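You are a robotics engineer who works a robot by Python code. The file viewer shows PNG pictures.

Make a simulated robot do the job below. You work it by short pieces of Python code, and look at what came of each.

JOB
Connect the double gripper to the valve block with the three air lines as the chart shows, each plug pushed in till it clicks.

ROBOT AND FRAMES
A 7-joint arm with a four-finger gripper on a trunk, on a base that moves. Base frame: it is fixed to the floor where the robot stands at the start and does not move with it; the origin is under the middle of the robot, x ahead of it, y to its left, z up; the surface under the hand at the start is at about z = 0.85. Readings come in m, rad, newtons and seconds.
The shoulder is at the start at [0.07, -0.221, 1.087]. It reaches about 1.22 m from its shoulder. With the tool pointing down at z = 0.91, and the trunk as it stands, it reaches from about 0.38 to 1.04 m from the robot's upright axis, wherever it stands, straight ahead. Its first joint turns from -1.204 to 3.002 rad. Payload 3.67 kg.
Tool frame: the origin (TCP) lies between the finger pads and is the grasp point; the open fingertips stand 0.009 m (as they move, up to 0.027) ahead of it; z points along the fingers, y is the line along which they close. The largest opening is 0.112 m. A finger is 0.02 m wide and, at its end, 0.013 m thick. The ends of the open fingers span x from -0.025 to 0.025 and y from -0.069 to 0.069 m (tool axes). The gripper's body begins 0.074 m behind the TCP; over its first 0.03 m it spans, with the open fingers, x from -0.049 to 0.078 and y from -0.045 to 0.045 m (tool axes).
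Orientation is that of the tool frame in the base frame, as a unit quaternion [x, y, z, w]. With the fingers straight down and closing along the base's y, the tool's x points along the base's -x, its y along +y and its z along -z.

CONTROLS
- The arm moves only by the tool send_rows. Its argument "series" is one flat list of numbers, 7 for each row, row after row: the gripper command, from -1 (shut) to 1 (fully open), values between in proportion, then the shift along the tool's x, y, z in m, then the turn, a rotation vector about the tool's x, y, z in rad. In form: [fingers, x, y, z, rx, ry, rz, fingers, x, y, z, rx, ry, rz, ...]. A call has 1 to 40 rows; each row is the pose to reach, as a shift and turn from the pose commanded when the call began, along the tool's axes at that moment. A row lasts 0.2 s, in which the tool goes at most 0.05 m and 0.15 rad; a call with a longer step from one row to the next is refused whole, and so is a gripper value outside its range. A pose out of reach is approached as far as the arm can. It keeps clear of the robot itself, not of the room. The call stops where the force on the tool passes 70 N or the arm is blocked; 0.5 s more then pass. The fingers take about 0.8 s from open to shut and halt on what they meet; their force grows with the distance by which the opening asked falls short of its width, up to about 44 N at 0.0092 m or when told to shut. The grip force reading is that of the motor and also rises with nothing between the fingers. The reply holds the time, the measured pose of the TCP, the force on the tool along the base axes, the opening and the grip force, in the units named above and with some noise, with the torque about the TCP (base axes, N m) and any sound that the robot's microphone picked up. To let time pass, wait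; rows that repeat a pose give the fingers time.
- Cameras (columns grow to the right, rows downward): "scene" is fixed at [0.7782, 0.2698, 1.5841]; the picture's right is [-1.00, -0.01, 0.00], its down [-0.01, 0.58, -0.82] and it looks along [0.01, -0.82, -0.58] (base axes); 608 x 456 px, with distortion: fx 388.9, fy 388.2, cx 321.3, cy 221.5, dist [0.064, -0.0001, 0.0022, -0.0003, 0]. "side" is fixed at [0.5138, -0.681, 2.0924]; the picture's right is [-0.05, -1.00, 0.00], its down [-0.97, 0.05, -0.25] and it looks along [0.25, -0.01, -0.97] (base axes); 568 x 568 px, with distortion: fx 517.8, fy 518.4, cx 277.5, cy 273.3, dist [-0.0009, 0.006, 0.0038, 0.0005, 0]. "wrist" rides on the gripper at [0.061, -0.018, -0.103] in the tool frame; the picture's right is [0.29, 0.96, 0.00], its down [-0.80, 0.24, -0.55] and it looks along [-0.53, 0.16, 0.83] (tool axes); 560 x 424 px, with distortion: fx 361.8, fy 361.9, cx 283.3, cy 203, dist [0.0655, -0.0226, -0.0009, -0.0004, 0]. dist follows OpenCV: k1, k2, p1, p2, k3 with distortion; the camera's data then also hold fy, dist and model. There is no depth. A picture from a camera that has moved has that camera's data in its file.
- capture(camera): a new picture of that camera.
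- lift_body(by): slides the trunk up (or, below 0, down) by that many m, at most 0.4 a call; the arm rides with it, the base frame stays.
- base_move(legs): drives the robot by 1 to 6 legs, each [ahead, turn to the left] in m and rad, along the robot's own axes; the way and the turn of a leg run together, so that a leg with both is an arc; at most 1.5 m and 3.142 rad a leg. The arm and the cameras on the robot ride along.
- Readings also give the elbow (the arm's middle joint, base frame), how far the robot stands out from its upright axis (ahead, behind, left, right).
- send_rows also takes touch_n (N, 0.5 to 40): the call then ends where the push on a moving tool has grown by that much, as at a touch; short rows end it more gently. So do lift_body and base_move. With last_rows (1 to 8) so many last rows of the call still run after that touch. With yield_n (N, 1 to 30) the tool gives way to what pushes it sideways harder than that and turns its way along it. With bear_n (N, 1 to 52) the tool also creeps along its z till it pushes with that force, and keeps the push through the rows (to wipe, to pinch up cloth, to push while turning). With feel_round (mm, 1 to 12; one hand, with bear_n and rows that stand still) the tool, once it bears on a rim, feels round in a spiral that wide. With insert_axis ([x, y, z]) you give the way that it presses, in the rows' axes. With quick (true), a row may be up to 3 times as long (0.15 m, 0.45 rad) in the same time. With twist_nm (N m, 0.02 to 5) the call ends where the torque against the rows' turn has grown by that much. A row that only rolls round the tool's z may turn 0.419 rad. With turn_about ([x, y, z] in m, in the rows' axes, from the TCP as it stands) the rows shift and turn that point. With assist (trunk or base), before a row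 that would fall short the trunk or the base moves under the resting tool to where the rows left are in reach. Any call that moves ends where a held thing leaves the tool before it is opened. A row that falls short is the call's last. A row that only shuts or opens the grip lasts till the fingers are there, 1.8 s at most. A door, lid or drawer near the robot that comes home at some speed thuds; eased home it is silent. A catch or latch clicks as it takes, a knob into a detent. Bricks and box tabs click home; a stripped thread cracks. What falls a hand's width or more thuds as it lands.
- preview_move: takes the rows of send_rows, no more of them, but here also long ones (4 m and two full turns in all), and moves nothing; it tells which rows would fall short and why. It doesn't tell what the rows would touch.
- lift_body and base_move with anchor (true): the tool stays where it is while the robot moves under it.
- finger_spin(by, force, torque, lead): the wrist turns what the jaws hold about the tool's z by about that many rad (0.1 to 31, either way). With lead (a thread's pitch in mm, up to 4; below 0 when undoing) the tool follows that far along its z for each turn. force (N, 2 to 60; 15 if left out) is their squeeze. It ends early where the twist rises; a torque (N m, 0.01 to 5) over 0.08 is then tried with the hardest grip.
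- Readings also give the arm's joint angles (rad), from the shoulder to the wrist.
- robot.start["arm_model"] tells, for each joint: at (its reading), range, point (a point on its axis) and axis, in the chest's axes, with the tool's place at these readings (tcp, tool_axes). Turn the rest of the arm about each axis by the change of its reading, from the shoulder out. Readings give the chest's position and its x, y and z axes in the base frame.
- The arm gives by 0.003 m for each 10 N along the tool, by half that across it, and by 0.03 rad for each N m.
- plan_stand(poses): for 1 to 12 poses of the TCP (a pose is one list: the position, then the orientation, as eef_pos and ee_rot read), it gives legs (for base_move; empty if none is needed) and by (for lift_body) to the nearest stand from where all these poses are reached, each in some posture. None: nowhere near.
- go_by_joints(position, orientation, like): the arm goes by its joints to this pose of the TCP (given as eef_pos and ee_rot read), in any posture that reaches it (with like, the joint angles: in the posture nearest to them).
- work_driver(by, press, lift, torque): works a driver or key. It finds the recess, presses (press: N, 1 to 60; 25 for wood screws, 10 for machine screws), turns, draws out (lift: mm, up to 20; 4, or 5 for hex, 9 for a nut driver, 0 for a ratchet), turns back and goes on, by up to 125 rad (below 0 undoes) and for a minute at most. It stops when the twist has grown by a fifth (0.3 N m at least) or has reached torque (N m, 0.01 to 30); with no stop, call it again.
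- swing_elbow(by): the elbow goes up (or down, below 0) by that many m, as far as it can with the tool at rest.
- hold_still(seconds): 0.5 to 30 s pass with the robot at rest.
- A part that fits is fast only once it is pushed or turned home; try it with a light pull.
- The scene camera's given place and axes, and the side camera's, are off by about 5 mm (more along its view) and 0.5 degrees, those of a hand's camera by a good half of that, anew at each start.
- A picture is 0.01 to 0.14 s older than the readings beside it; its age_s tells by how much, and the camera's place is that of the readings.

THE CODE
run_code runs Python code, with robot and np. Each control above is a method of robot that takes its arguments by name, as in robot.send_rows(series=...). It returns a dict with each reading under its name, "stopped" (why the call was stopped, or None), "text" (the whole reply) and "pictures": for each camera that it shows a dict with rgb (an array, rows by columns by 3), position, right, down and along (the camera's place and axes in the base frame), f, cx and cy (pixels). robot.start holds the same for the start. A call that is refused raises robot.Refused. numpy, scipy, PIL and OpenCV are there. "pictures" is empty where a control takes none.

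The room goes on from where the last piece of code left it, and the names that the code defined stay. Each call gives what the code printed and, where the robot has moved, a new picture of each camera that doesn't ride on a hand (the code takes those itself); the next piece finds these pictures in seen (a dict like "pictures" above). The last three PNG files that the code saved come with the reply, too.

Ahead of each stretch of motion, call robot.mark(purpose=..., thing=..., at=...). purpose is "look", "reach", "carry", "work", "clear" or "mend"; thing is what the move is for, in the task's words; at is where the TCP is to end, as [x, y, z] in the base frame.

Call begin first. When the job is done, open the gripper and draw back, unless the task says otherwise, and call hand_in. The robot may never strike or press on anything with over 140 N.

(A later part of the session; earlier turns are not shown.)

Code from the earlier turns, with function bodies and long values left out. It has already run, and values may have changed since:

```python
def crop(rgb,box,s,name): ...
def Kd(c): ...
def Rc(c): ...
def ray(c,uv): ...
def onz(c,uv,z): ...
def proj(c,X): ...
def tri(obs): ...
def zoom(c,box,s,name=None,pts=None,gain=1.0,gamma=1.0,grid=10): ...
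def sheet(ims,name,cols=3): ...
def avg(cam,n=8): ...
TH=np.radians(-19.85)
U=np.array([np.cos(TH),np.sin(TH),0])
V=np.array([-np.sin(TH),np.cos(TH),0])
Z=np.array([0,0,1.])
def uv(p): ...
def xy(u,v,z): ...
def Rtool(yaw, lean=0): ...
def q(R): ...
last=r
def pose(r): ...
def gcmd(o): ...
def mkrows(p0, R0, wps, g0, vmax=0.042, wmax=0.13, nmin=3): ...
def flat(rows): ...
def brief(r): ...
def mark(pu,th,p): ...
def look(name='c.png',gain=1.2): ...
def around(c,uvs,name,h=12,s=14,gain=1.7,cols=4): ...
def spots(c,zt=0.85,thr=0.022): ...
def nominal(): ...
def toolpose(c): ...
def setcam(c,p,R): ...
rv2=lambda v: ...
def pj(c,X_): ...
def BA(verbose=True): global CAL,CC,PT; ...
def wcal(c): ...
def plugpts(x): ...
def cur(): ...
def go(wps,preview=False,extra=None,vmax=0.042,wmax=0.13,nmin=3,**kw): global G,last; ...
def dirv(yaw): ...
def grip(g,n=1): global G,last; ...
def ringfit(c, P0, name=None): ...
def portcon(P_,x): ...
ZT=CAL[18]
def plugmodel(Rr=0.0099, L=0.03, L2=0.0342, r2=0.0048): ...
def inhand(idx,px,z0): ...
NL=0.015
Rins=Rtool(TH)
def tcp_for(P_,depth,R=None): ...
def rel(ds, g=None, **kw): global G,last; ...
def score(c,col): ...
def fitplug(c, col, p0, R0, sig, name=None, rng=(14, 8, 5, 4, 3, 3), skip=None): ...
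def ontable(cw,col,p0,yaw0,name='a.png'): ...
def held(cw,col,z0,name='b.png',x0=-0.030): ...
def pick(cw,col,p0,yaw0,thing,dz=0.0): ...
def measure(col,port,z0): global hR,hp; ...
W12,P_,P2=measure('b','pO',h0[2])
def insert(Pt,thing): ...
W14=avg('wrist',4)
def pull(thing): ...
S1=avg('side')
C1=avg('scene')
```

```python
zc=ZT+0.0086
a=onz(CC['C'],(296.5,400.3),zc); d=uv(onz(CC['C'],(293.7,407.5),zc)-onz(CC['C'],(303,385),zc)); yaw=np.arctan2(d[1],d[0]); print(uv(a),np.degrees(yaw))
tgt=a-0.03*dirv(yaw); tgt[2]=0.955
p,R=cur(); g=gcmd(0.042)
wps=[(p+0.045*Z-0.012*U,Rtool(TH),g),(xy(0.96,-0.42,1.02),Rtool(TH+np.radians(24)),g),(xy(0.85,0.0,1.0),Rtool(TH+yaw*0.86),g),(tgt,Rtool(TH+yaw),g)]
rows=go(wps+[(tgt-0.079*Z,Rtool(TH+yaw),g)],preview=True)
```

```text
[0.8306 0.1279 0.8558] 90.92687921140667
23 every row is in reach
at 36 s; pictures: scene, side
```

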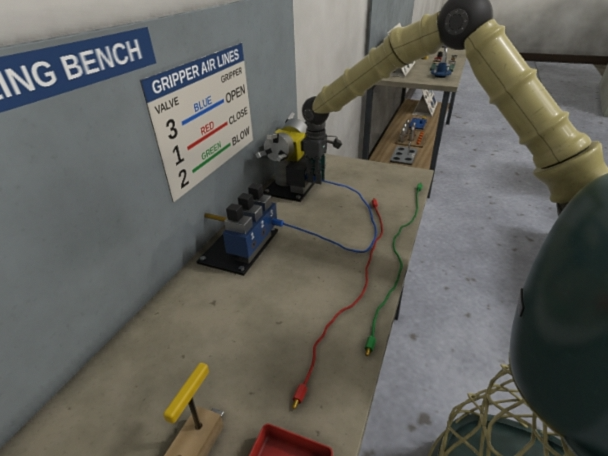

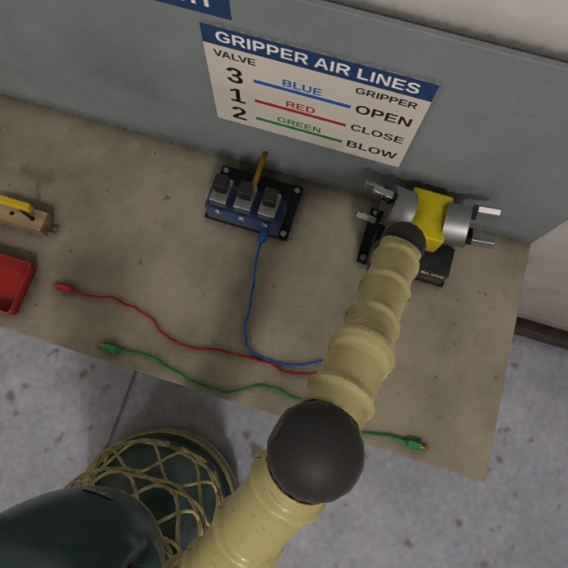

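```python
mark('clear','blue plug in gripper port OPEN',p)
grip(g)
p,R=cur(); wps[0]=(p+0.045*Z-0.012*U,Rtool(TH),g)
mark('reach','red air line, valve-side plug',tgt)
go(wps)
W16=look()
fp,yaw=ontable(W16,'r',a,yaw)
```

```text
t 37.0 uvz [ 1.0671 -0.6042  0.9441] yaw -0.07 zaxis [ 0.0056  0.003  -1.    ] F(uvz) [ 0.3 -0.4  0.8] T [-0.    0.01  0.02] open 0.0415 grip 0.1 stopped None
    mean force: [0.13, -0.19, -0.03]
    joint angles: [2.416, 0.244, -0.131, 1.497, -0.113, -0.89, -0.192]
    joints allow a turn about the tool's z of: [3.84, -3.316]
t 41.8 uvz [0.8255 0.0946 0.9564] yaw 91.21 zaxis [ 0.0011  0.0016 -1.    ] F(uvz) [-0.4  0.4 -0.3] T [ 0.03  0.01 -0.01] open 0.0415 grip 0.0 stopped None
    joint angles: [2.475, -0.232, 0.852, 1.714, -0.471, -0.866, -0.461]
    joints allow a turn about the tool's z of: [0.0, -2.967]
    by cam [0.8257 0.0954 0.9561] err [-0.0054 -0.0025  0.0011] [ 0.0007 -0.0004  0.0044]
cam in tool [ 0.0588 -0.0192 -0.1063] idx 13
edges 66 rms 0.06 shift [-0.0009 -0.0005  0.0005] turn deg [ 0.2 -0.   1.8]
face [0.832  0.129  0.8553] yaw 89.0830717191462 table z 0.8558157507697193
at 42 s; pictures: scene, side, c.png, a.png
```

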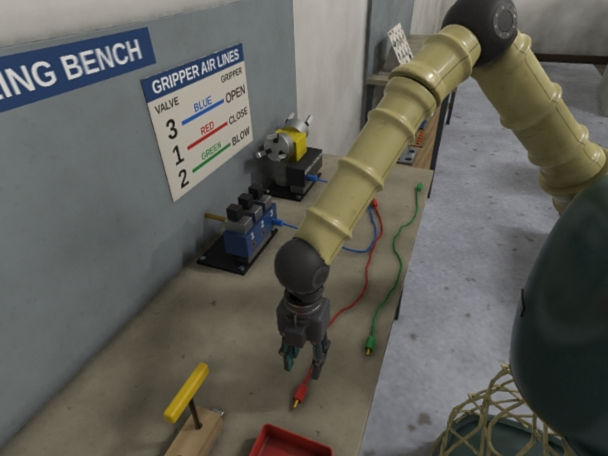

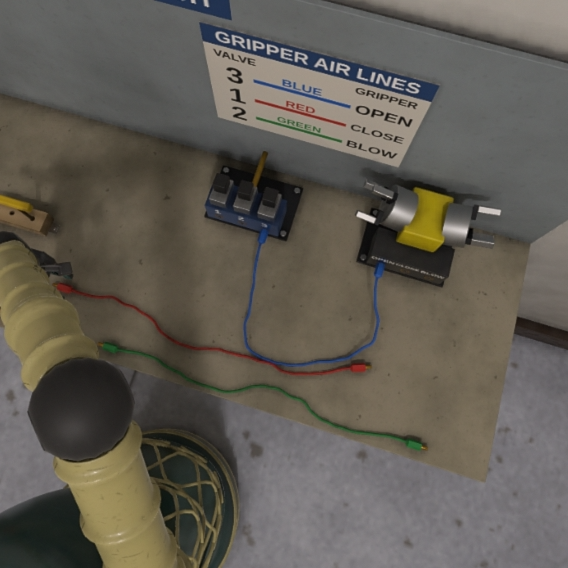

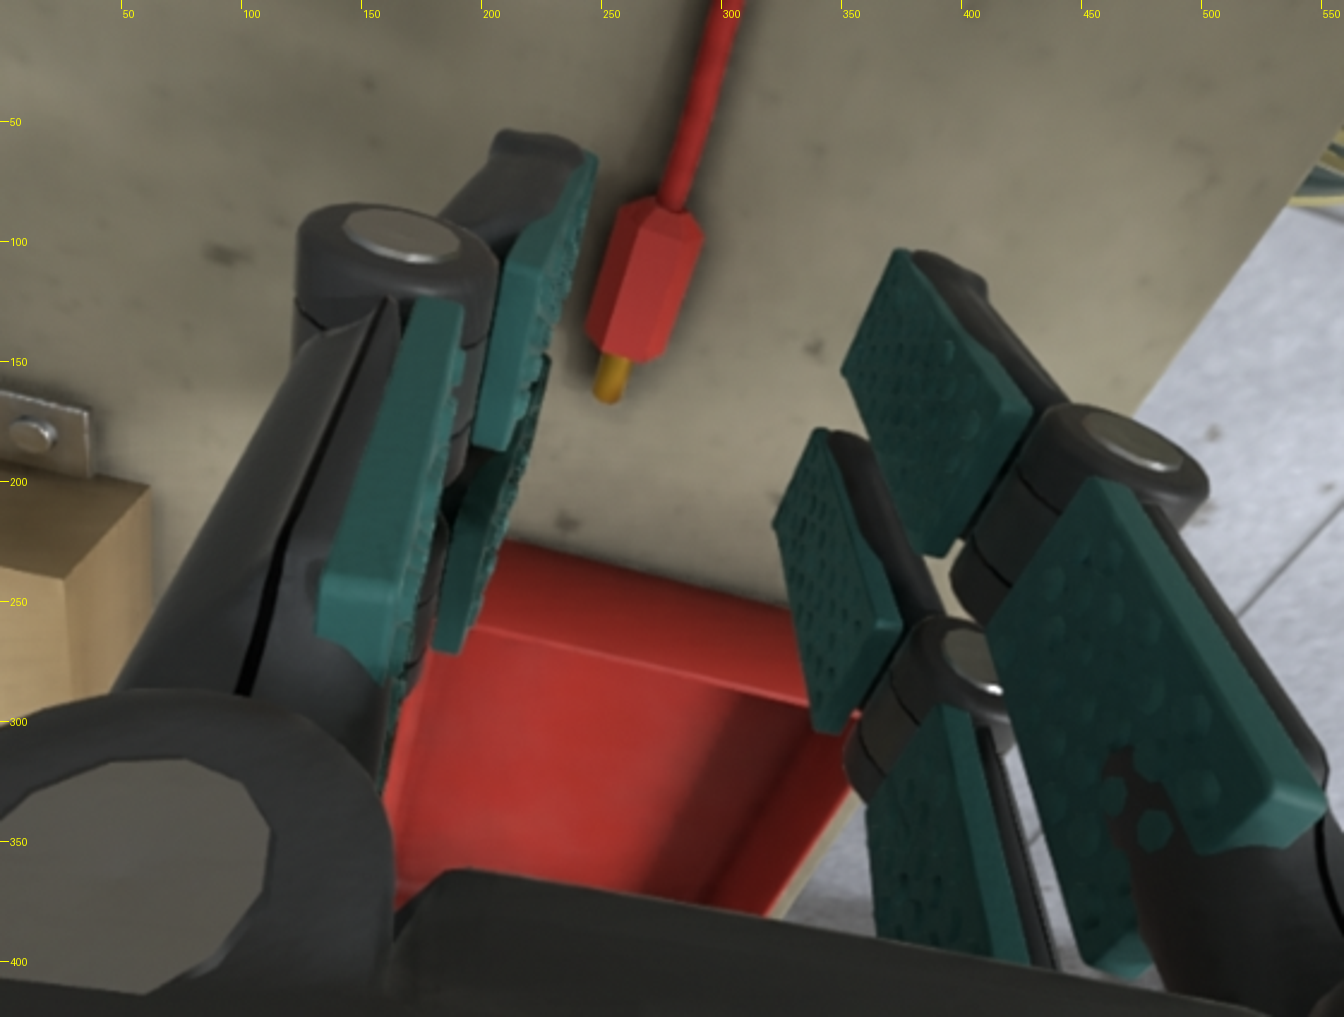

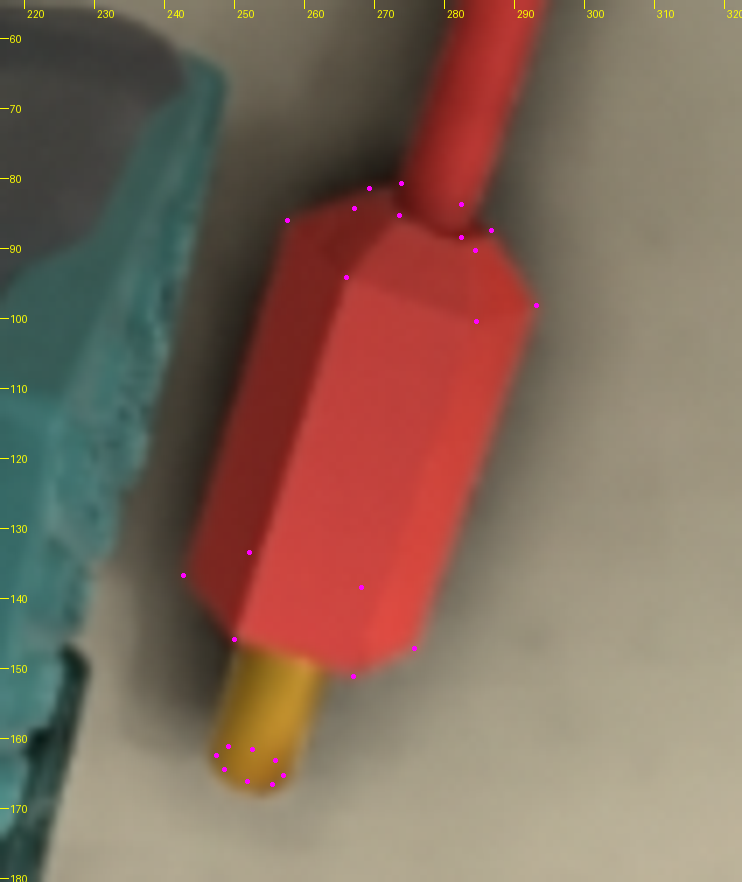

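```python
h0,yaw=pick(W16,'r',a,yaw,'red air line, valve-side plug')
W17=look(); hp,hR=held(W17,'r',h0[2]); print(hp)
pre=tcp_for(PT['p1'],-0.014)
p,R=cur()
wps=[(p+0.045*Z-0.012*V+0.008*U,Rtool(TH+np.radians(83)),-1),(xy(0.975,-0.10,0.96),Rtool(TH+np.radians(25)),-1),(pre,Rins,-1)]
rows=go(wps,preview=True)
```

```text
edges 66 rms 0.06 shift [-0.0009  0.      0.0005] turn deg [ 0.2 -0.  -0. ]
face [0.832  0.129  0.8553] yaw 89.08626489170321 table z 0.8558157507697193
t 43.9 uvz [0.8316 0.1002 0.8775] yaw 89.49 zaxis [-0.0028 -0.0005 -1.    ] F(uvz) [-0.2  0.5  0.7] T [0.   0.02 0.01] open 0.0415 grip 0.1 stopped None
    joint angles: [2.36, -0.279, 0.81, 1.703, -0.56, -0.778, -0.372]
    joints allow a turn about the tool's z of: [0.0, -2.967]
    by cam [0.8317 0.0991 0.8768] err [0.0002 0.0001 0.0004] [0.0015 0.0038 0.0054]
edges 104 rms 0.16 shift [ 0.0009  0.0024 -0.    ] turn deg [-0.  -0.2  0.3]
plug in tool before shutting [-0.0291  0.0024  0.021 ]
t 44.7 uvz [0.8326 0.0997 0.8772] yaw 89.07 zaxis [-0.0056 -0.0009 -1.    ] F(uvz) [-0.6 -0.5  0.8] T [0.   0.02 0.01] open 0.0195 grip 44.0 stopped None
    mean force: [-0.32, -0.24, 0.69]
    joint angles: [2.36, -0.279, 0.808, 1.705, -0.559, -0.778, -0.368]
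    joints allow a turn about the tool's z of: [0.0, -2.967]
cam in tool [ 0.0605 -0.0191 -0.1057] idx 14
edges 52 rms 0.47 shift [ 0.0007 -0.      0.    ] turn deg [ 0.6 -0.   0.9]
[-0.0293 -0.      0.021 ]
15 every row is in reach
at 45 s; pictures: scene, side, a.png, c.png, b.png
```

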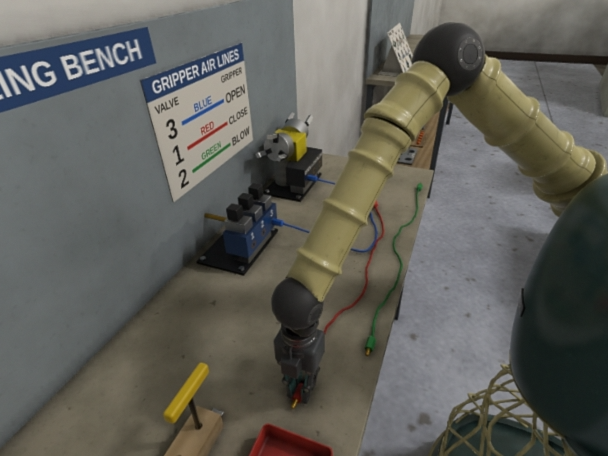

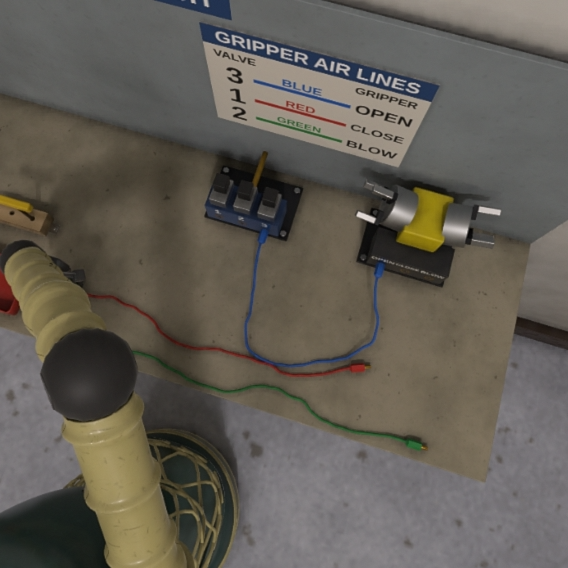

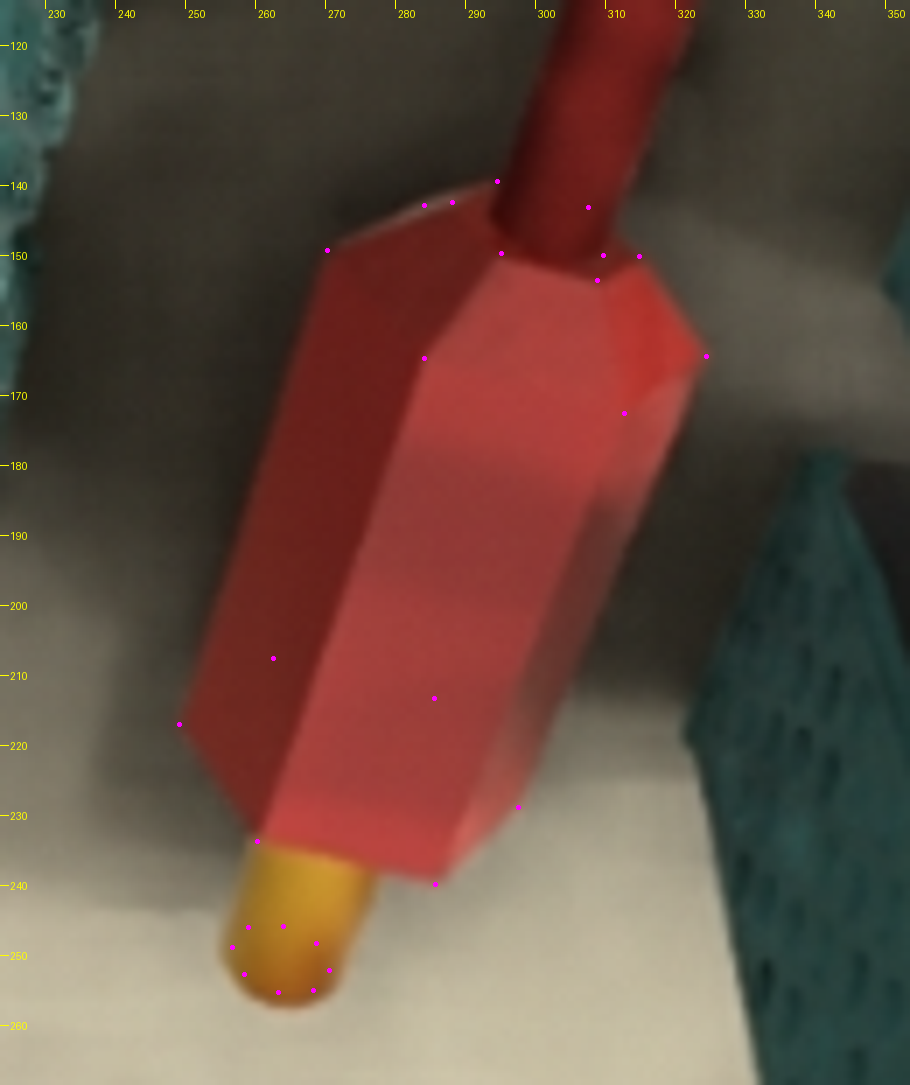

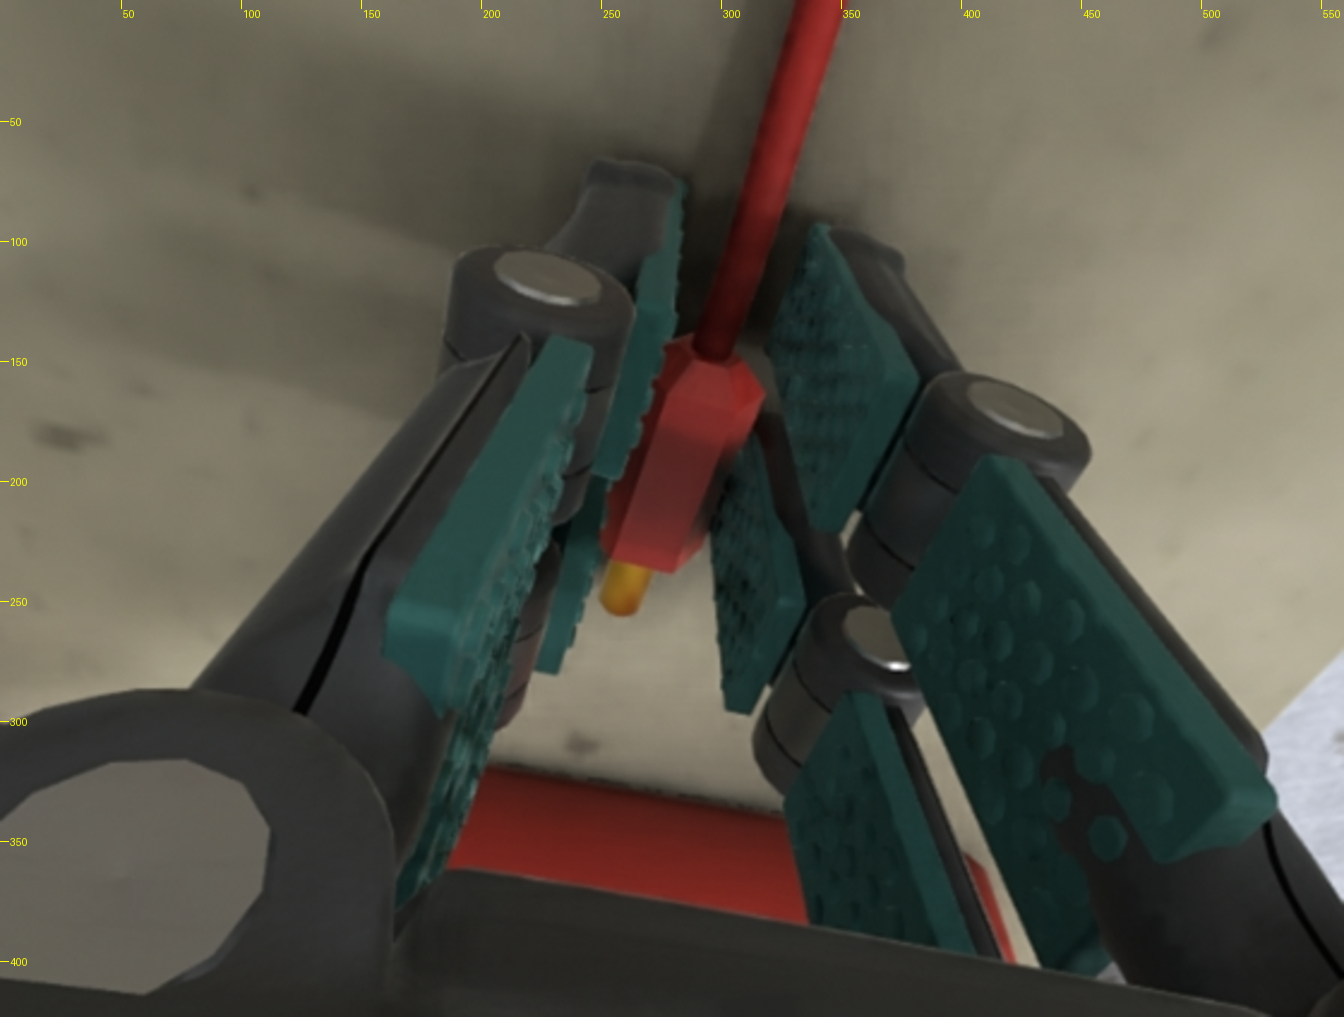

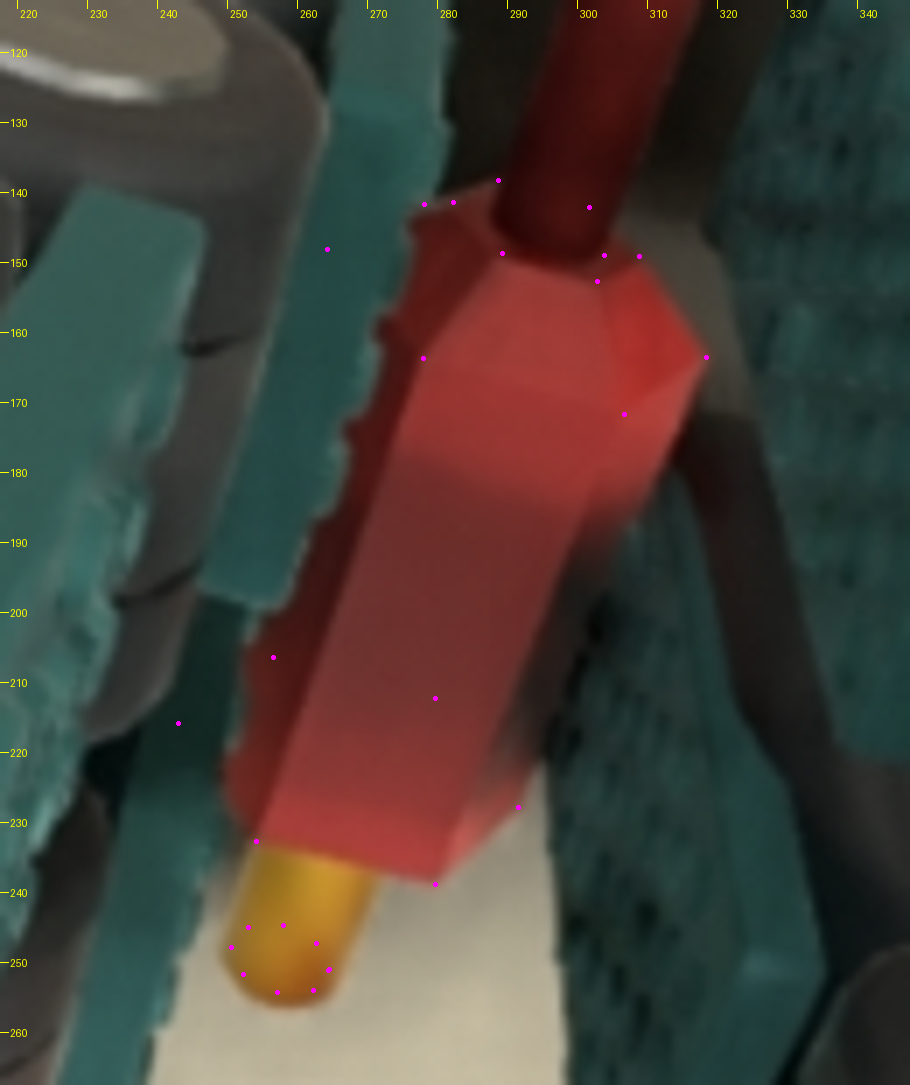

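```python
wps=[(p+0.045*Z-0.010*V+0.015*U,Rtool(TH+np.radians(83)),-1),(xy(0.99,-0.05,0.965),Rtool(TH+np.radians(35)),-1),(pre,Rins,-1)]
mark('carry','red air line plug to valve port 1',pre)
go(wps)
W18,P_,P2=measure('r','p1',h0[2])
```

```text
t 48.3 uvz [ 1.0378 -0.2037  0.9442] yaw 0.15 zaxis [ 0.0027 -0.0036 -1.    ] F(uvz) [ 0.2  0.4 -0.1] T [ 0.02  0.01 -0.03] open 0.0195 grip 43.5 stopped None
    joint angles: [2.431, -0.075, 0.302, 1.599, -0.192, -0.848, 0.398]
    joints allow a turn about the tool's z of: [0.873, -4.014]
    by cam [ 1.038  -0.203   0.9445] err [-0.0005  0.001   0.0003] [-0.004  -0.0017  0.0026]
cam in tool [ 0.0595 -0.0183 -0.1069] idx 15
edges 57 rms 1.8 shift [ 0.0012 -0.0009  0.0003] turn deg [5.3 5.6 3. ]
ring n 49 r 0.009493200344969492 rms mm 0.04446660760135062 at [ 1.0969 -0.2026  0.9228] px [250.7137 272.3345]
hp [-0.0288 -0.0009  0.0213] tip [ 1.0818 -0.2047  0.922 ] axis [ 0.9943 -0.0546 -0.0917] port on plane [ 1.0969 -0.2026  0.9228] port by size [ 1.0972 -0.2025  0.9225]
at 48 s; pictures: scene, side, c.png, a.png
```

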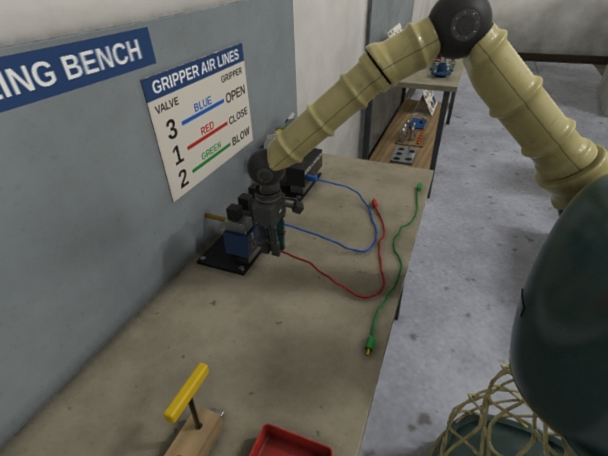

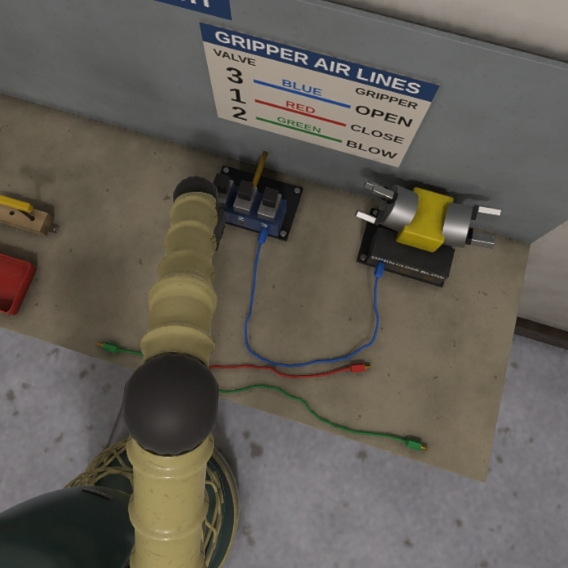

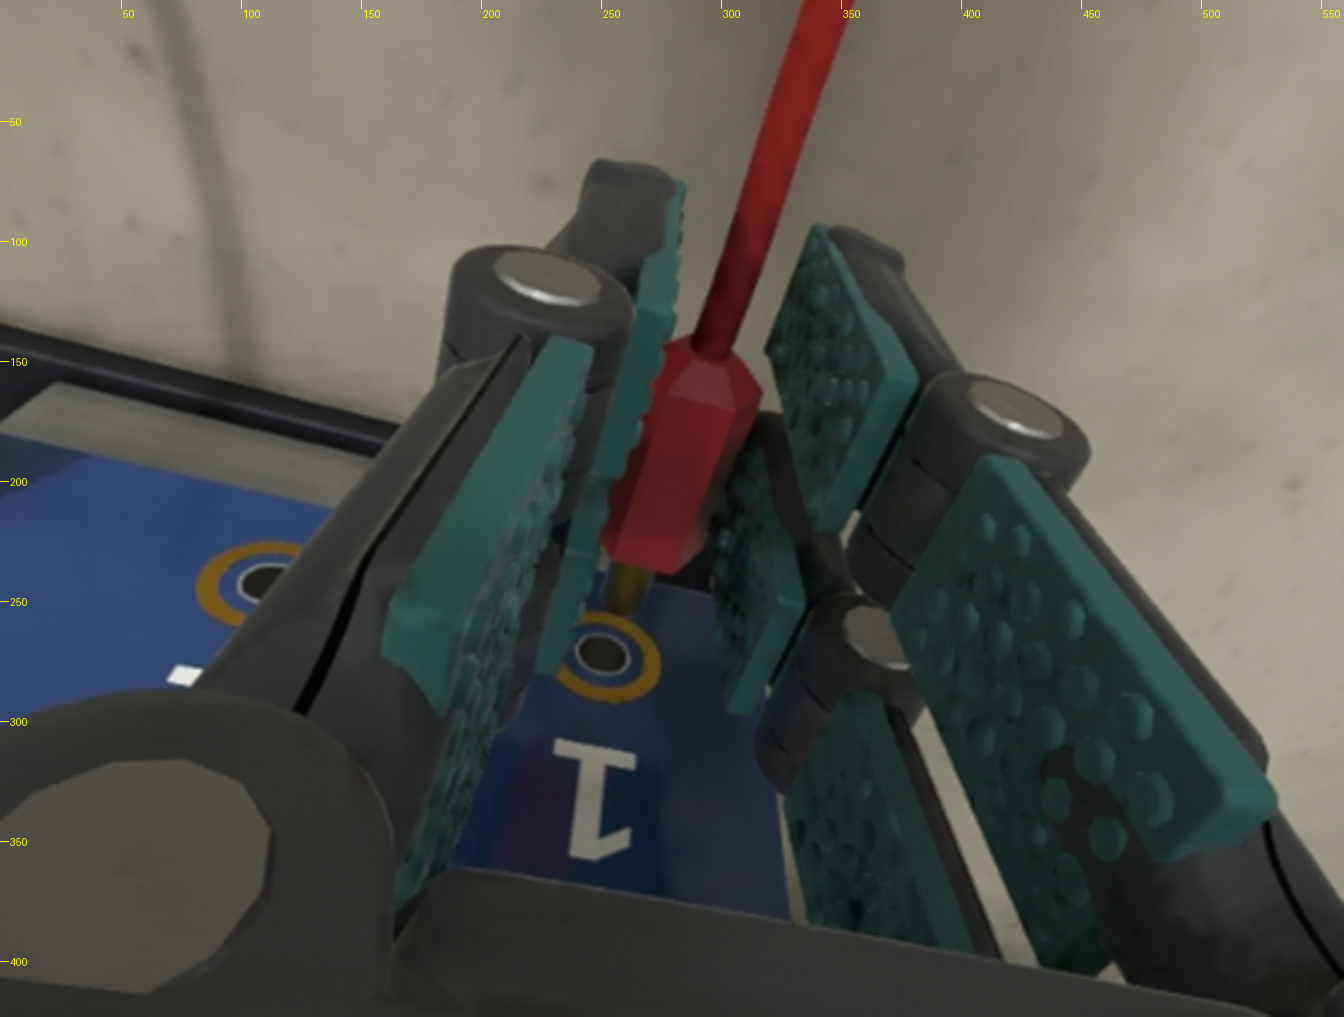

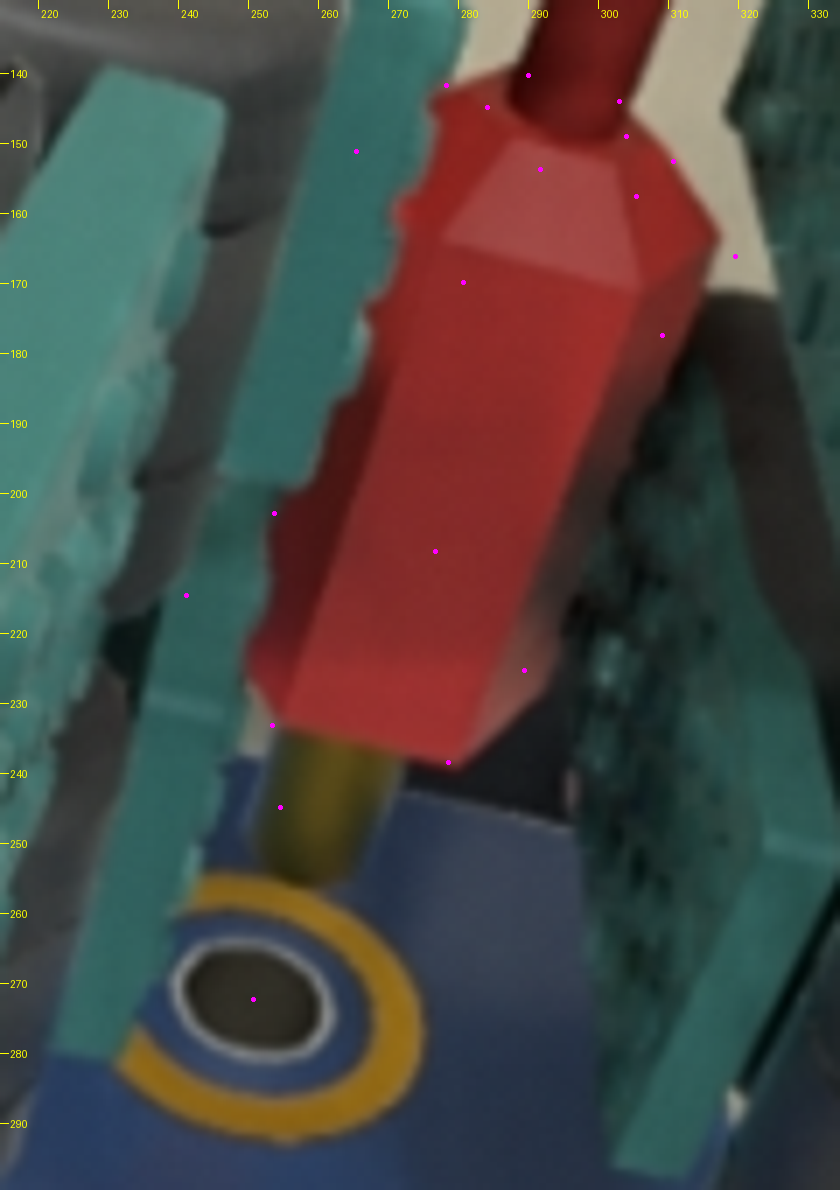

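```python
def plugmodel(Rr=0.00999,L=0.03027,L2=0.0345,r2=0.00484):
    return np.array([[s,r_*a,-r_*b] for s,r_ in[(0,Rr),(L,Rr),(L2,r2)] for a,b in[(-.5,.866),(.5,.866),(-1,0),(1,0)]])
hp,hR=inhand([0,1,3,4,5,7,8,9],np.array([(254.2,232.8),(280,239.3),(292,228),(277.5,163.5),(306,171.2),(317.6,163.3),(288.2,149),(302,152.8)]),h0[2])
p,R=cur(); print('tip',uv(p+R@(hp+hR@[-NL,0,0])))
def insert(Pt,thing):
    mark('work',thing,tcp_for(Pt,NL))
    go([(tcp_for(Pt,-0.007),Rins,-1),(tcp_for(Pt,NL+0.004),Rins,-1)],vmax=0.003,touch_n=20)
    cw=avg('wrist',4); zoom(cw,(215,130,335,290),6,'a.png',gain=1.8); return cw
assert np.linalg.norm(hp-[-0.0293,0,0.021])<0.001
W19=insert((P_+P2)/2-0.0001*Z,'red air line plug into valve port 1')
```

```text
in hand [-0.0296  0.0002  0.0212] deg [ 0.4497 -0.5791  0.2786] res [ 0.3  0.6 -0.1 -0.6 -0.3  0.2 -0.4  0.4 -0.1  0.4  0.2  0.1  0.3 -0.6  0.  -0.6  0.3  0.3  0.2]
tip [ 1.0827 -0.2029  0.9237]
t 51.2 uvz [ 1.0669 -0.2048  0.9448] yaw 0.15 zaxis [-0.0109  0.0042 -0.9999] F(uvz) [-9.4 -1.1 -0.2] T [ 0.01  0.21 -0.03] open 0.0195 grip 43.7 stopped None
    joint angles: [2.379, -0.072, 0.298, 1.503, -0.187, -0.906, 0.375]
    joints allow a turn about the tool's z of: [1.047, -4.014]
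    heard: snap
    by cam [ 1.0673 -0.2018  0.9424] err [-0.0041  0.0008 -0.0012] [0.0093 0.011  0.0017]
at 51 s; pictures: scene, side, a.png
```

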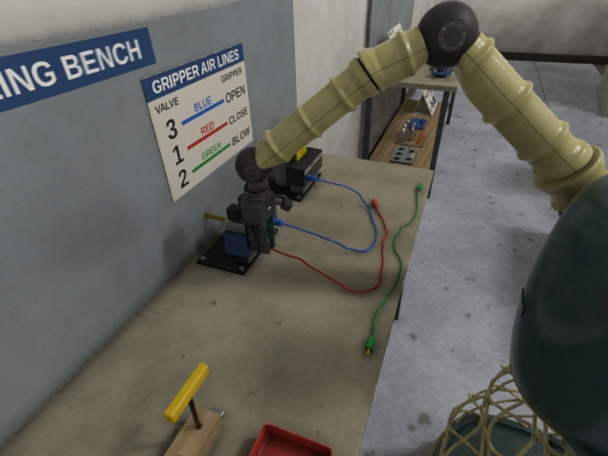

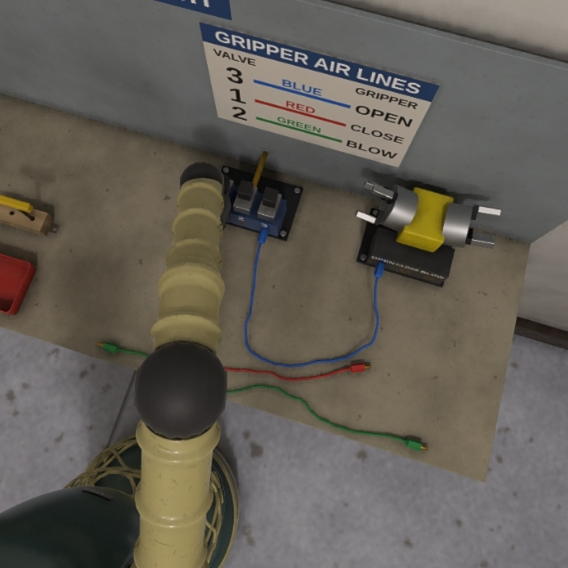

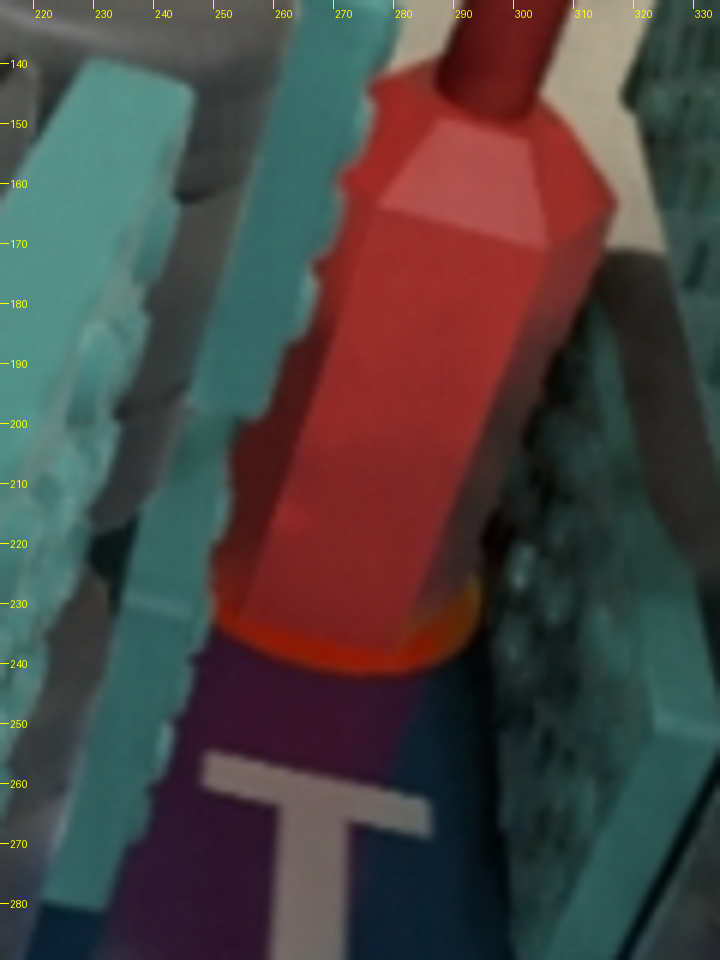

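```python
W20=pull('red plug in valve port 1')
S1=avg('side');C1=avg('scene')
sheet([zoom(S1,(320,325,390,395),10,gain=1.4),zoom(C1,(335,170,405,240),10,gain=1.4)],'a.png',2)
```

```text
t 51.8 uvz [ 1.0668 -0.2047  0.9445] yaw 0.04 zaxis [-0.001   0.0059 -1.    ] F(uvz) [ 6.   0.4 -3.4] T [ 0.    0.   -0.01] open 0.0195 grip 43.5 stopped None
    joint angles: [2.386, -0.073, 0.297, 1.513, -0.188, -0.892, 0.379]
    joints allow a turn about the tool's z of: [1.047, -4.014]
    by cam [ 1.067  -0.2025  0.9428] moved [-0.0003 -0.0007  0.0004]
at 52 s; pictures: scene, side, c.png, a.png
```

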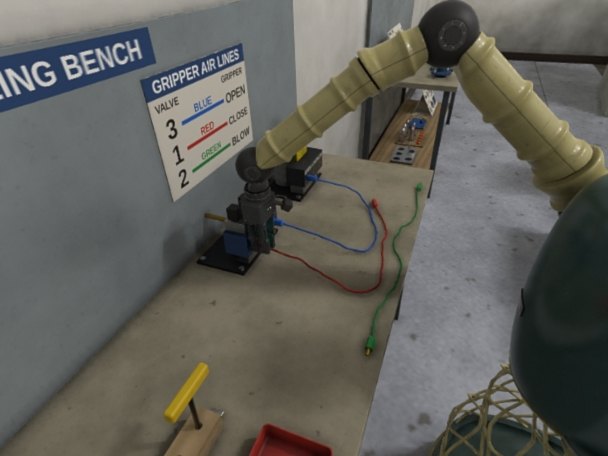

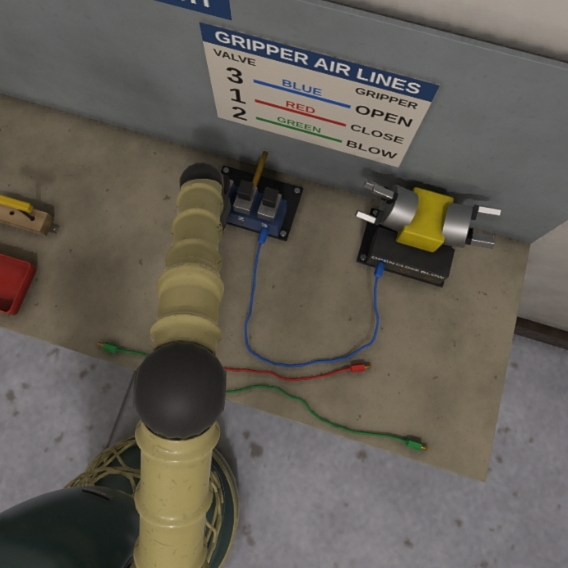

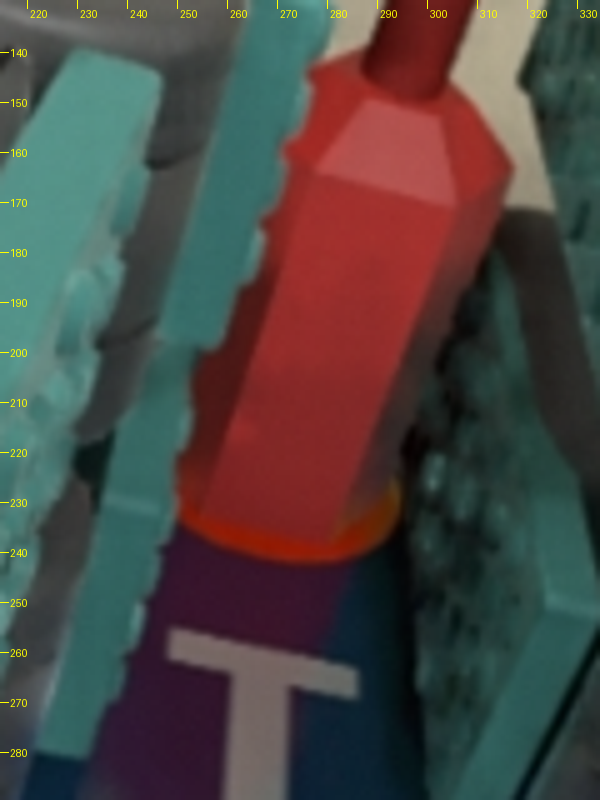

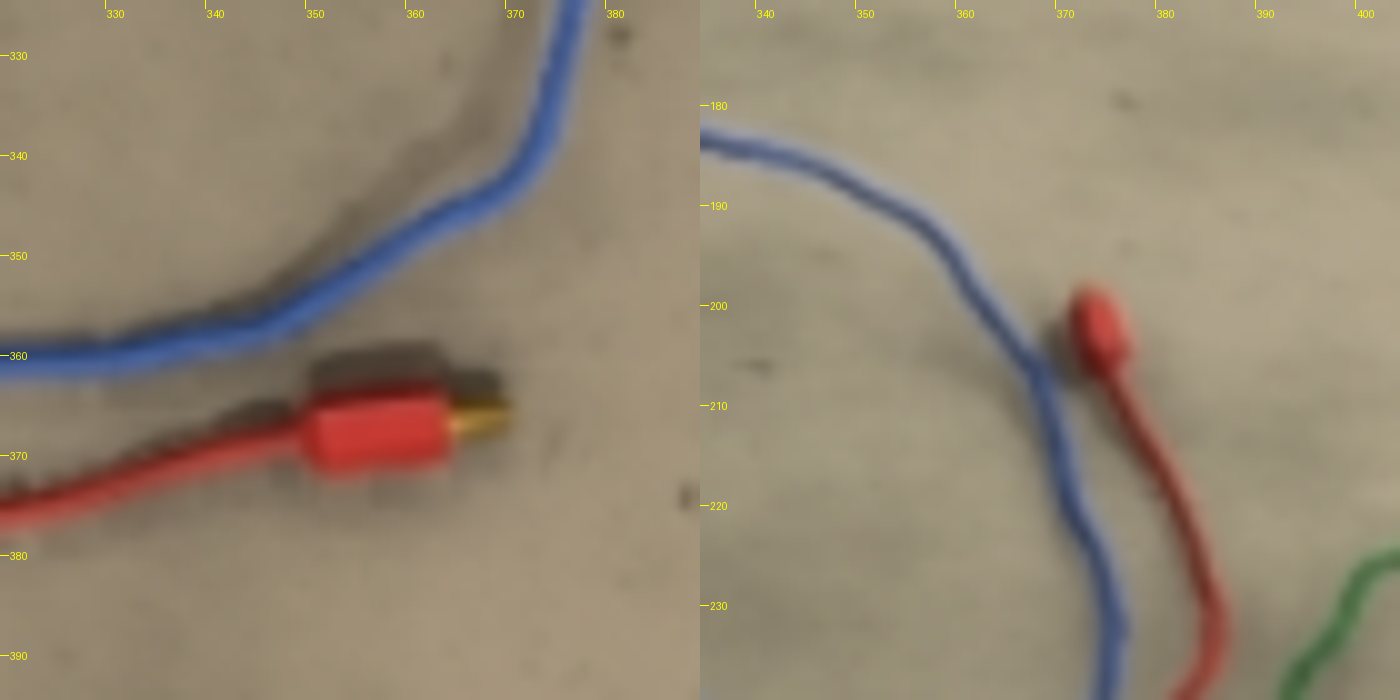

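```python
a=onz(CC['S'],(364.3,367),zc); d=uv(onz(CC['S'],(370.3,366.3),zc)-onz(CC['S'],(350,368.2),zc)); yaw=np.arctan2(d[1],d[0]); print(uv(a),np.degrees(yaw))
tgt=a-0.03*dirv(yaw)-0.004*dirv(yaw+np.pi/2); tgt[2]=0.945
p,R=cur(); g=gcmd(0.042)
mark('clear','red plug in valve port 1',p)
grip(g)
p,R=cur()
wps=[(p+0.045*Z-0.012*U,Rtool(TH),g),(xy(0.95,-0.42,1.0),Rtool(TH+yaw*0.55),gcmd(0.030)),(tgt,Rtool(TH+yaw),gcmd(0.030))]
go(wps,preview=True)
mark('reach','red air line, gripper-side plug',tgt)
go(wps)
W21=look()
fp,yaw=ontable(W21,'r',a,yaw)
```

```text
[ 0.8631 -0.6388  0.8558] -67.44113352257233
t 53.2 uvz [ 1.0668 -0.2044  0.9429] yaw 0.04 zaxis [-0.0027  0.0036 -1.    ] F(uvz) [ 0.9  0.1 -0.3] T [-0.01 -0.   -0.02] open 0.0415 grip 0.1 stopped None
    mean force: [0.26, -0.84, -0.19]
    joint angles: [2.384, -0.073, 0.297, 1.51, -0.188, -0.894, 0.379]
    joints allow a turn about the tool's z of: [1.047, -4.014]
15 every row is in reach
t 56.7 uvz [ 0.8433 -0.6134  0.9466] yaw -67.4 zaxis [ 0.0055 -0.0024 -1.    ] F(uvz) [-0.1  0.1  0.1] T [-0.   -0.02  0.02] open 0.0305 grip 0.1 stopped None
    joint angles: [2.721, 0.182, -0.344, 2.068, -0.031, -0.611, 0.81]
    joints allow a turn about the tool's z of: [2.269, -4.712]
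    by cam [ 0.8444 -0.6102  0.9464] err [-0.0035  0.0024  0.0014] [-0.0037 -0.0047 -0.0002]
cam in tool [ 0.0621 -0.0167 -0.1064] idx 16
edges 71 rms 0.13 shift [-0.0009  0.0006  0.    ] turn deg [ 0.  -0.  -0.6]
face [ 0.864  -0.6336  0.8558] yaw -66.87195540838822 table z 0.8558157507697193
at 57 s; pictures: scene, side, c.png, a.png
```

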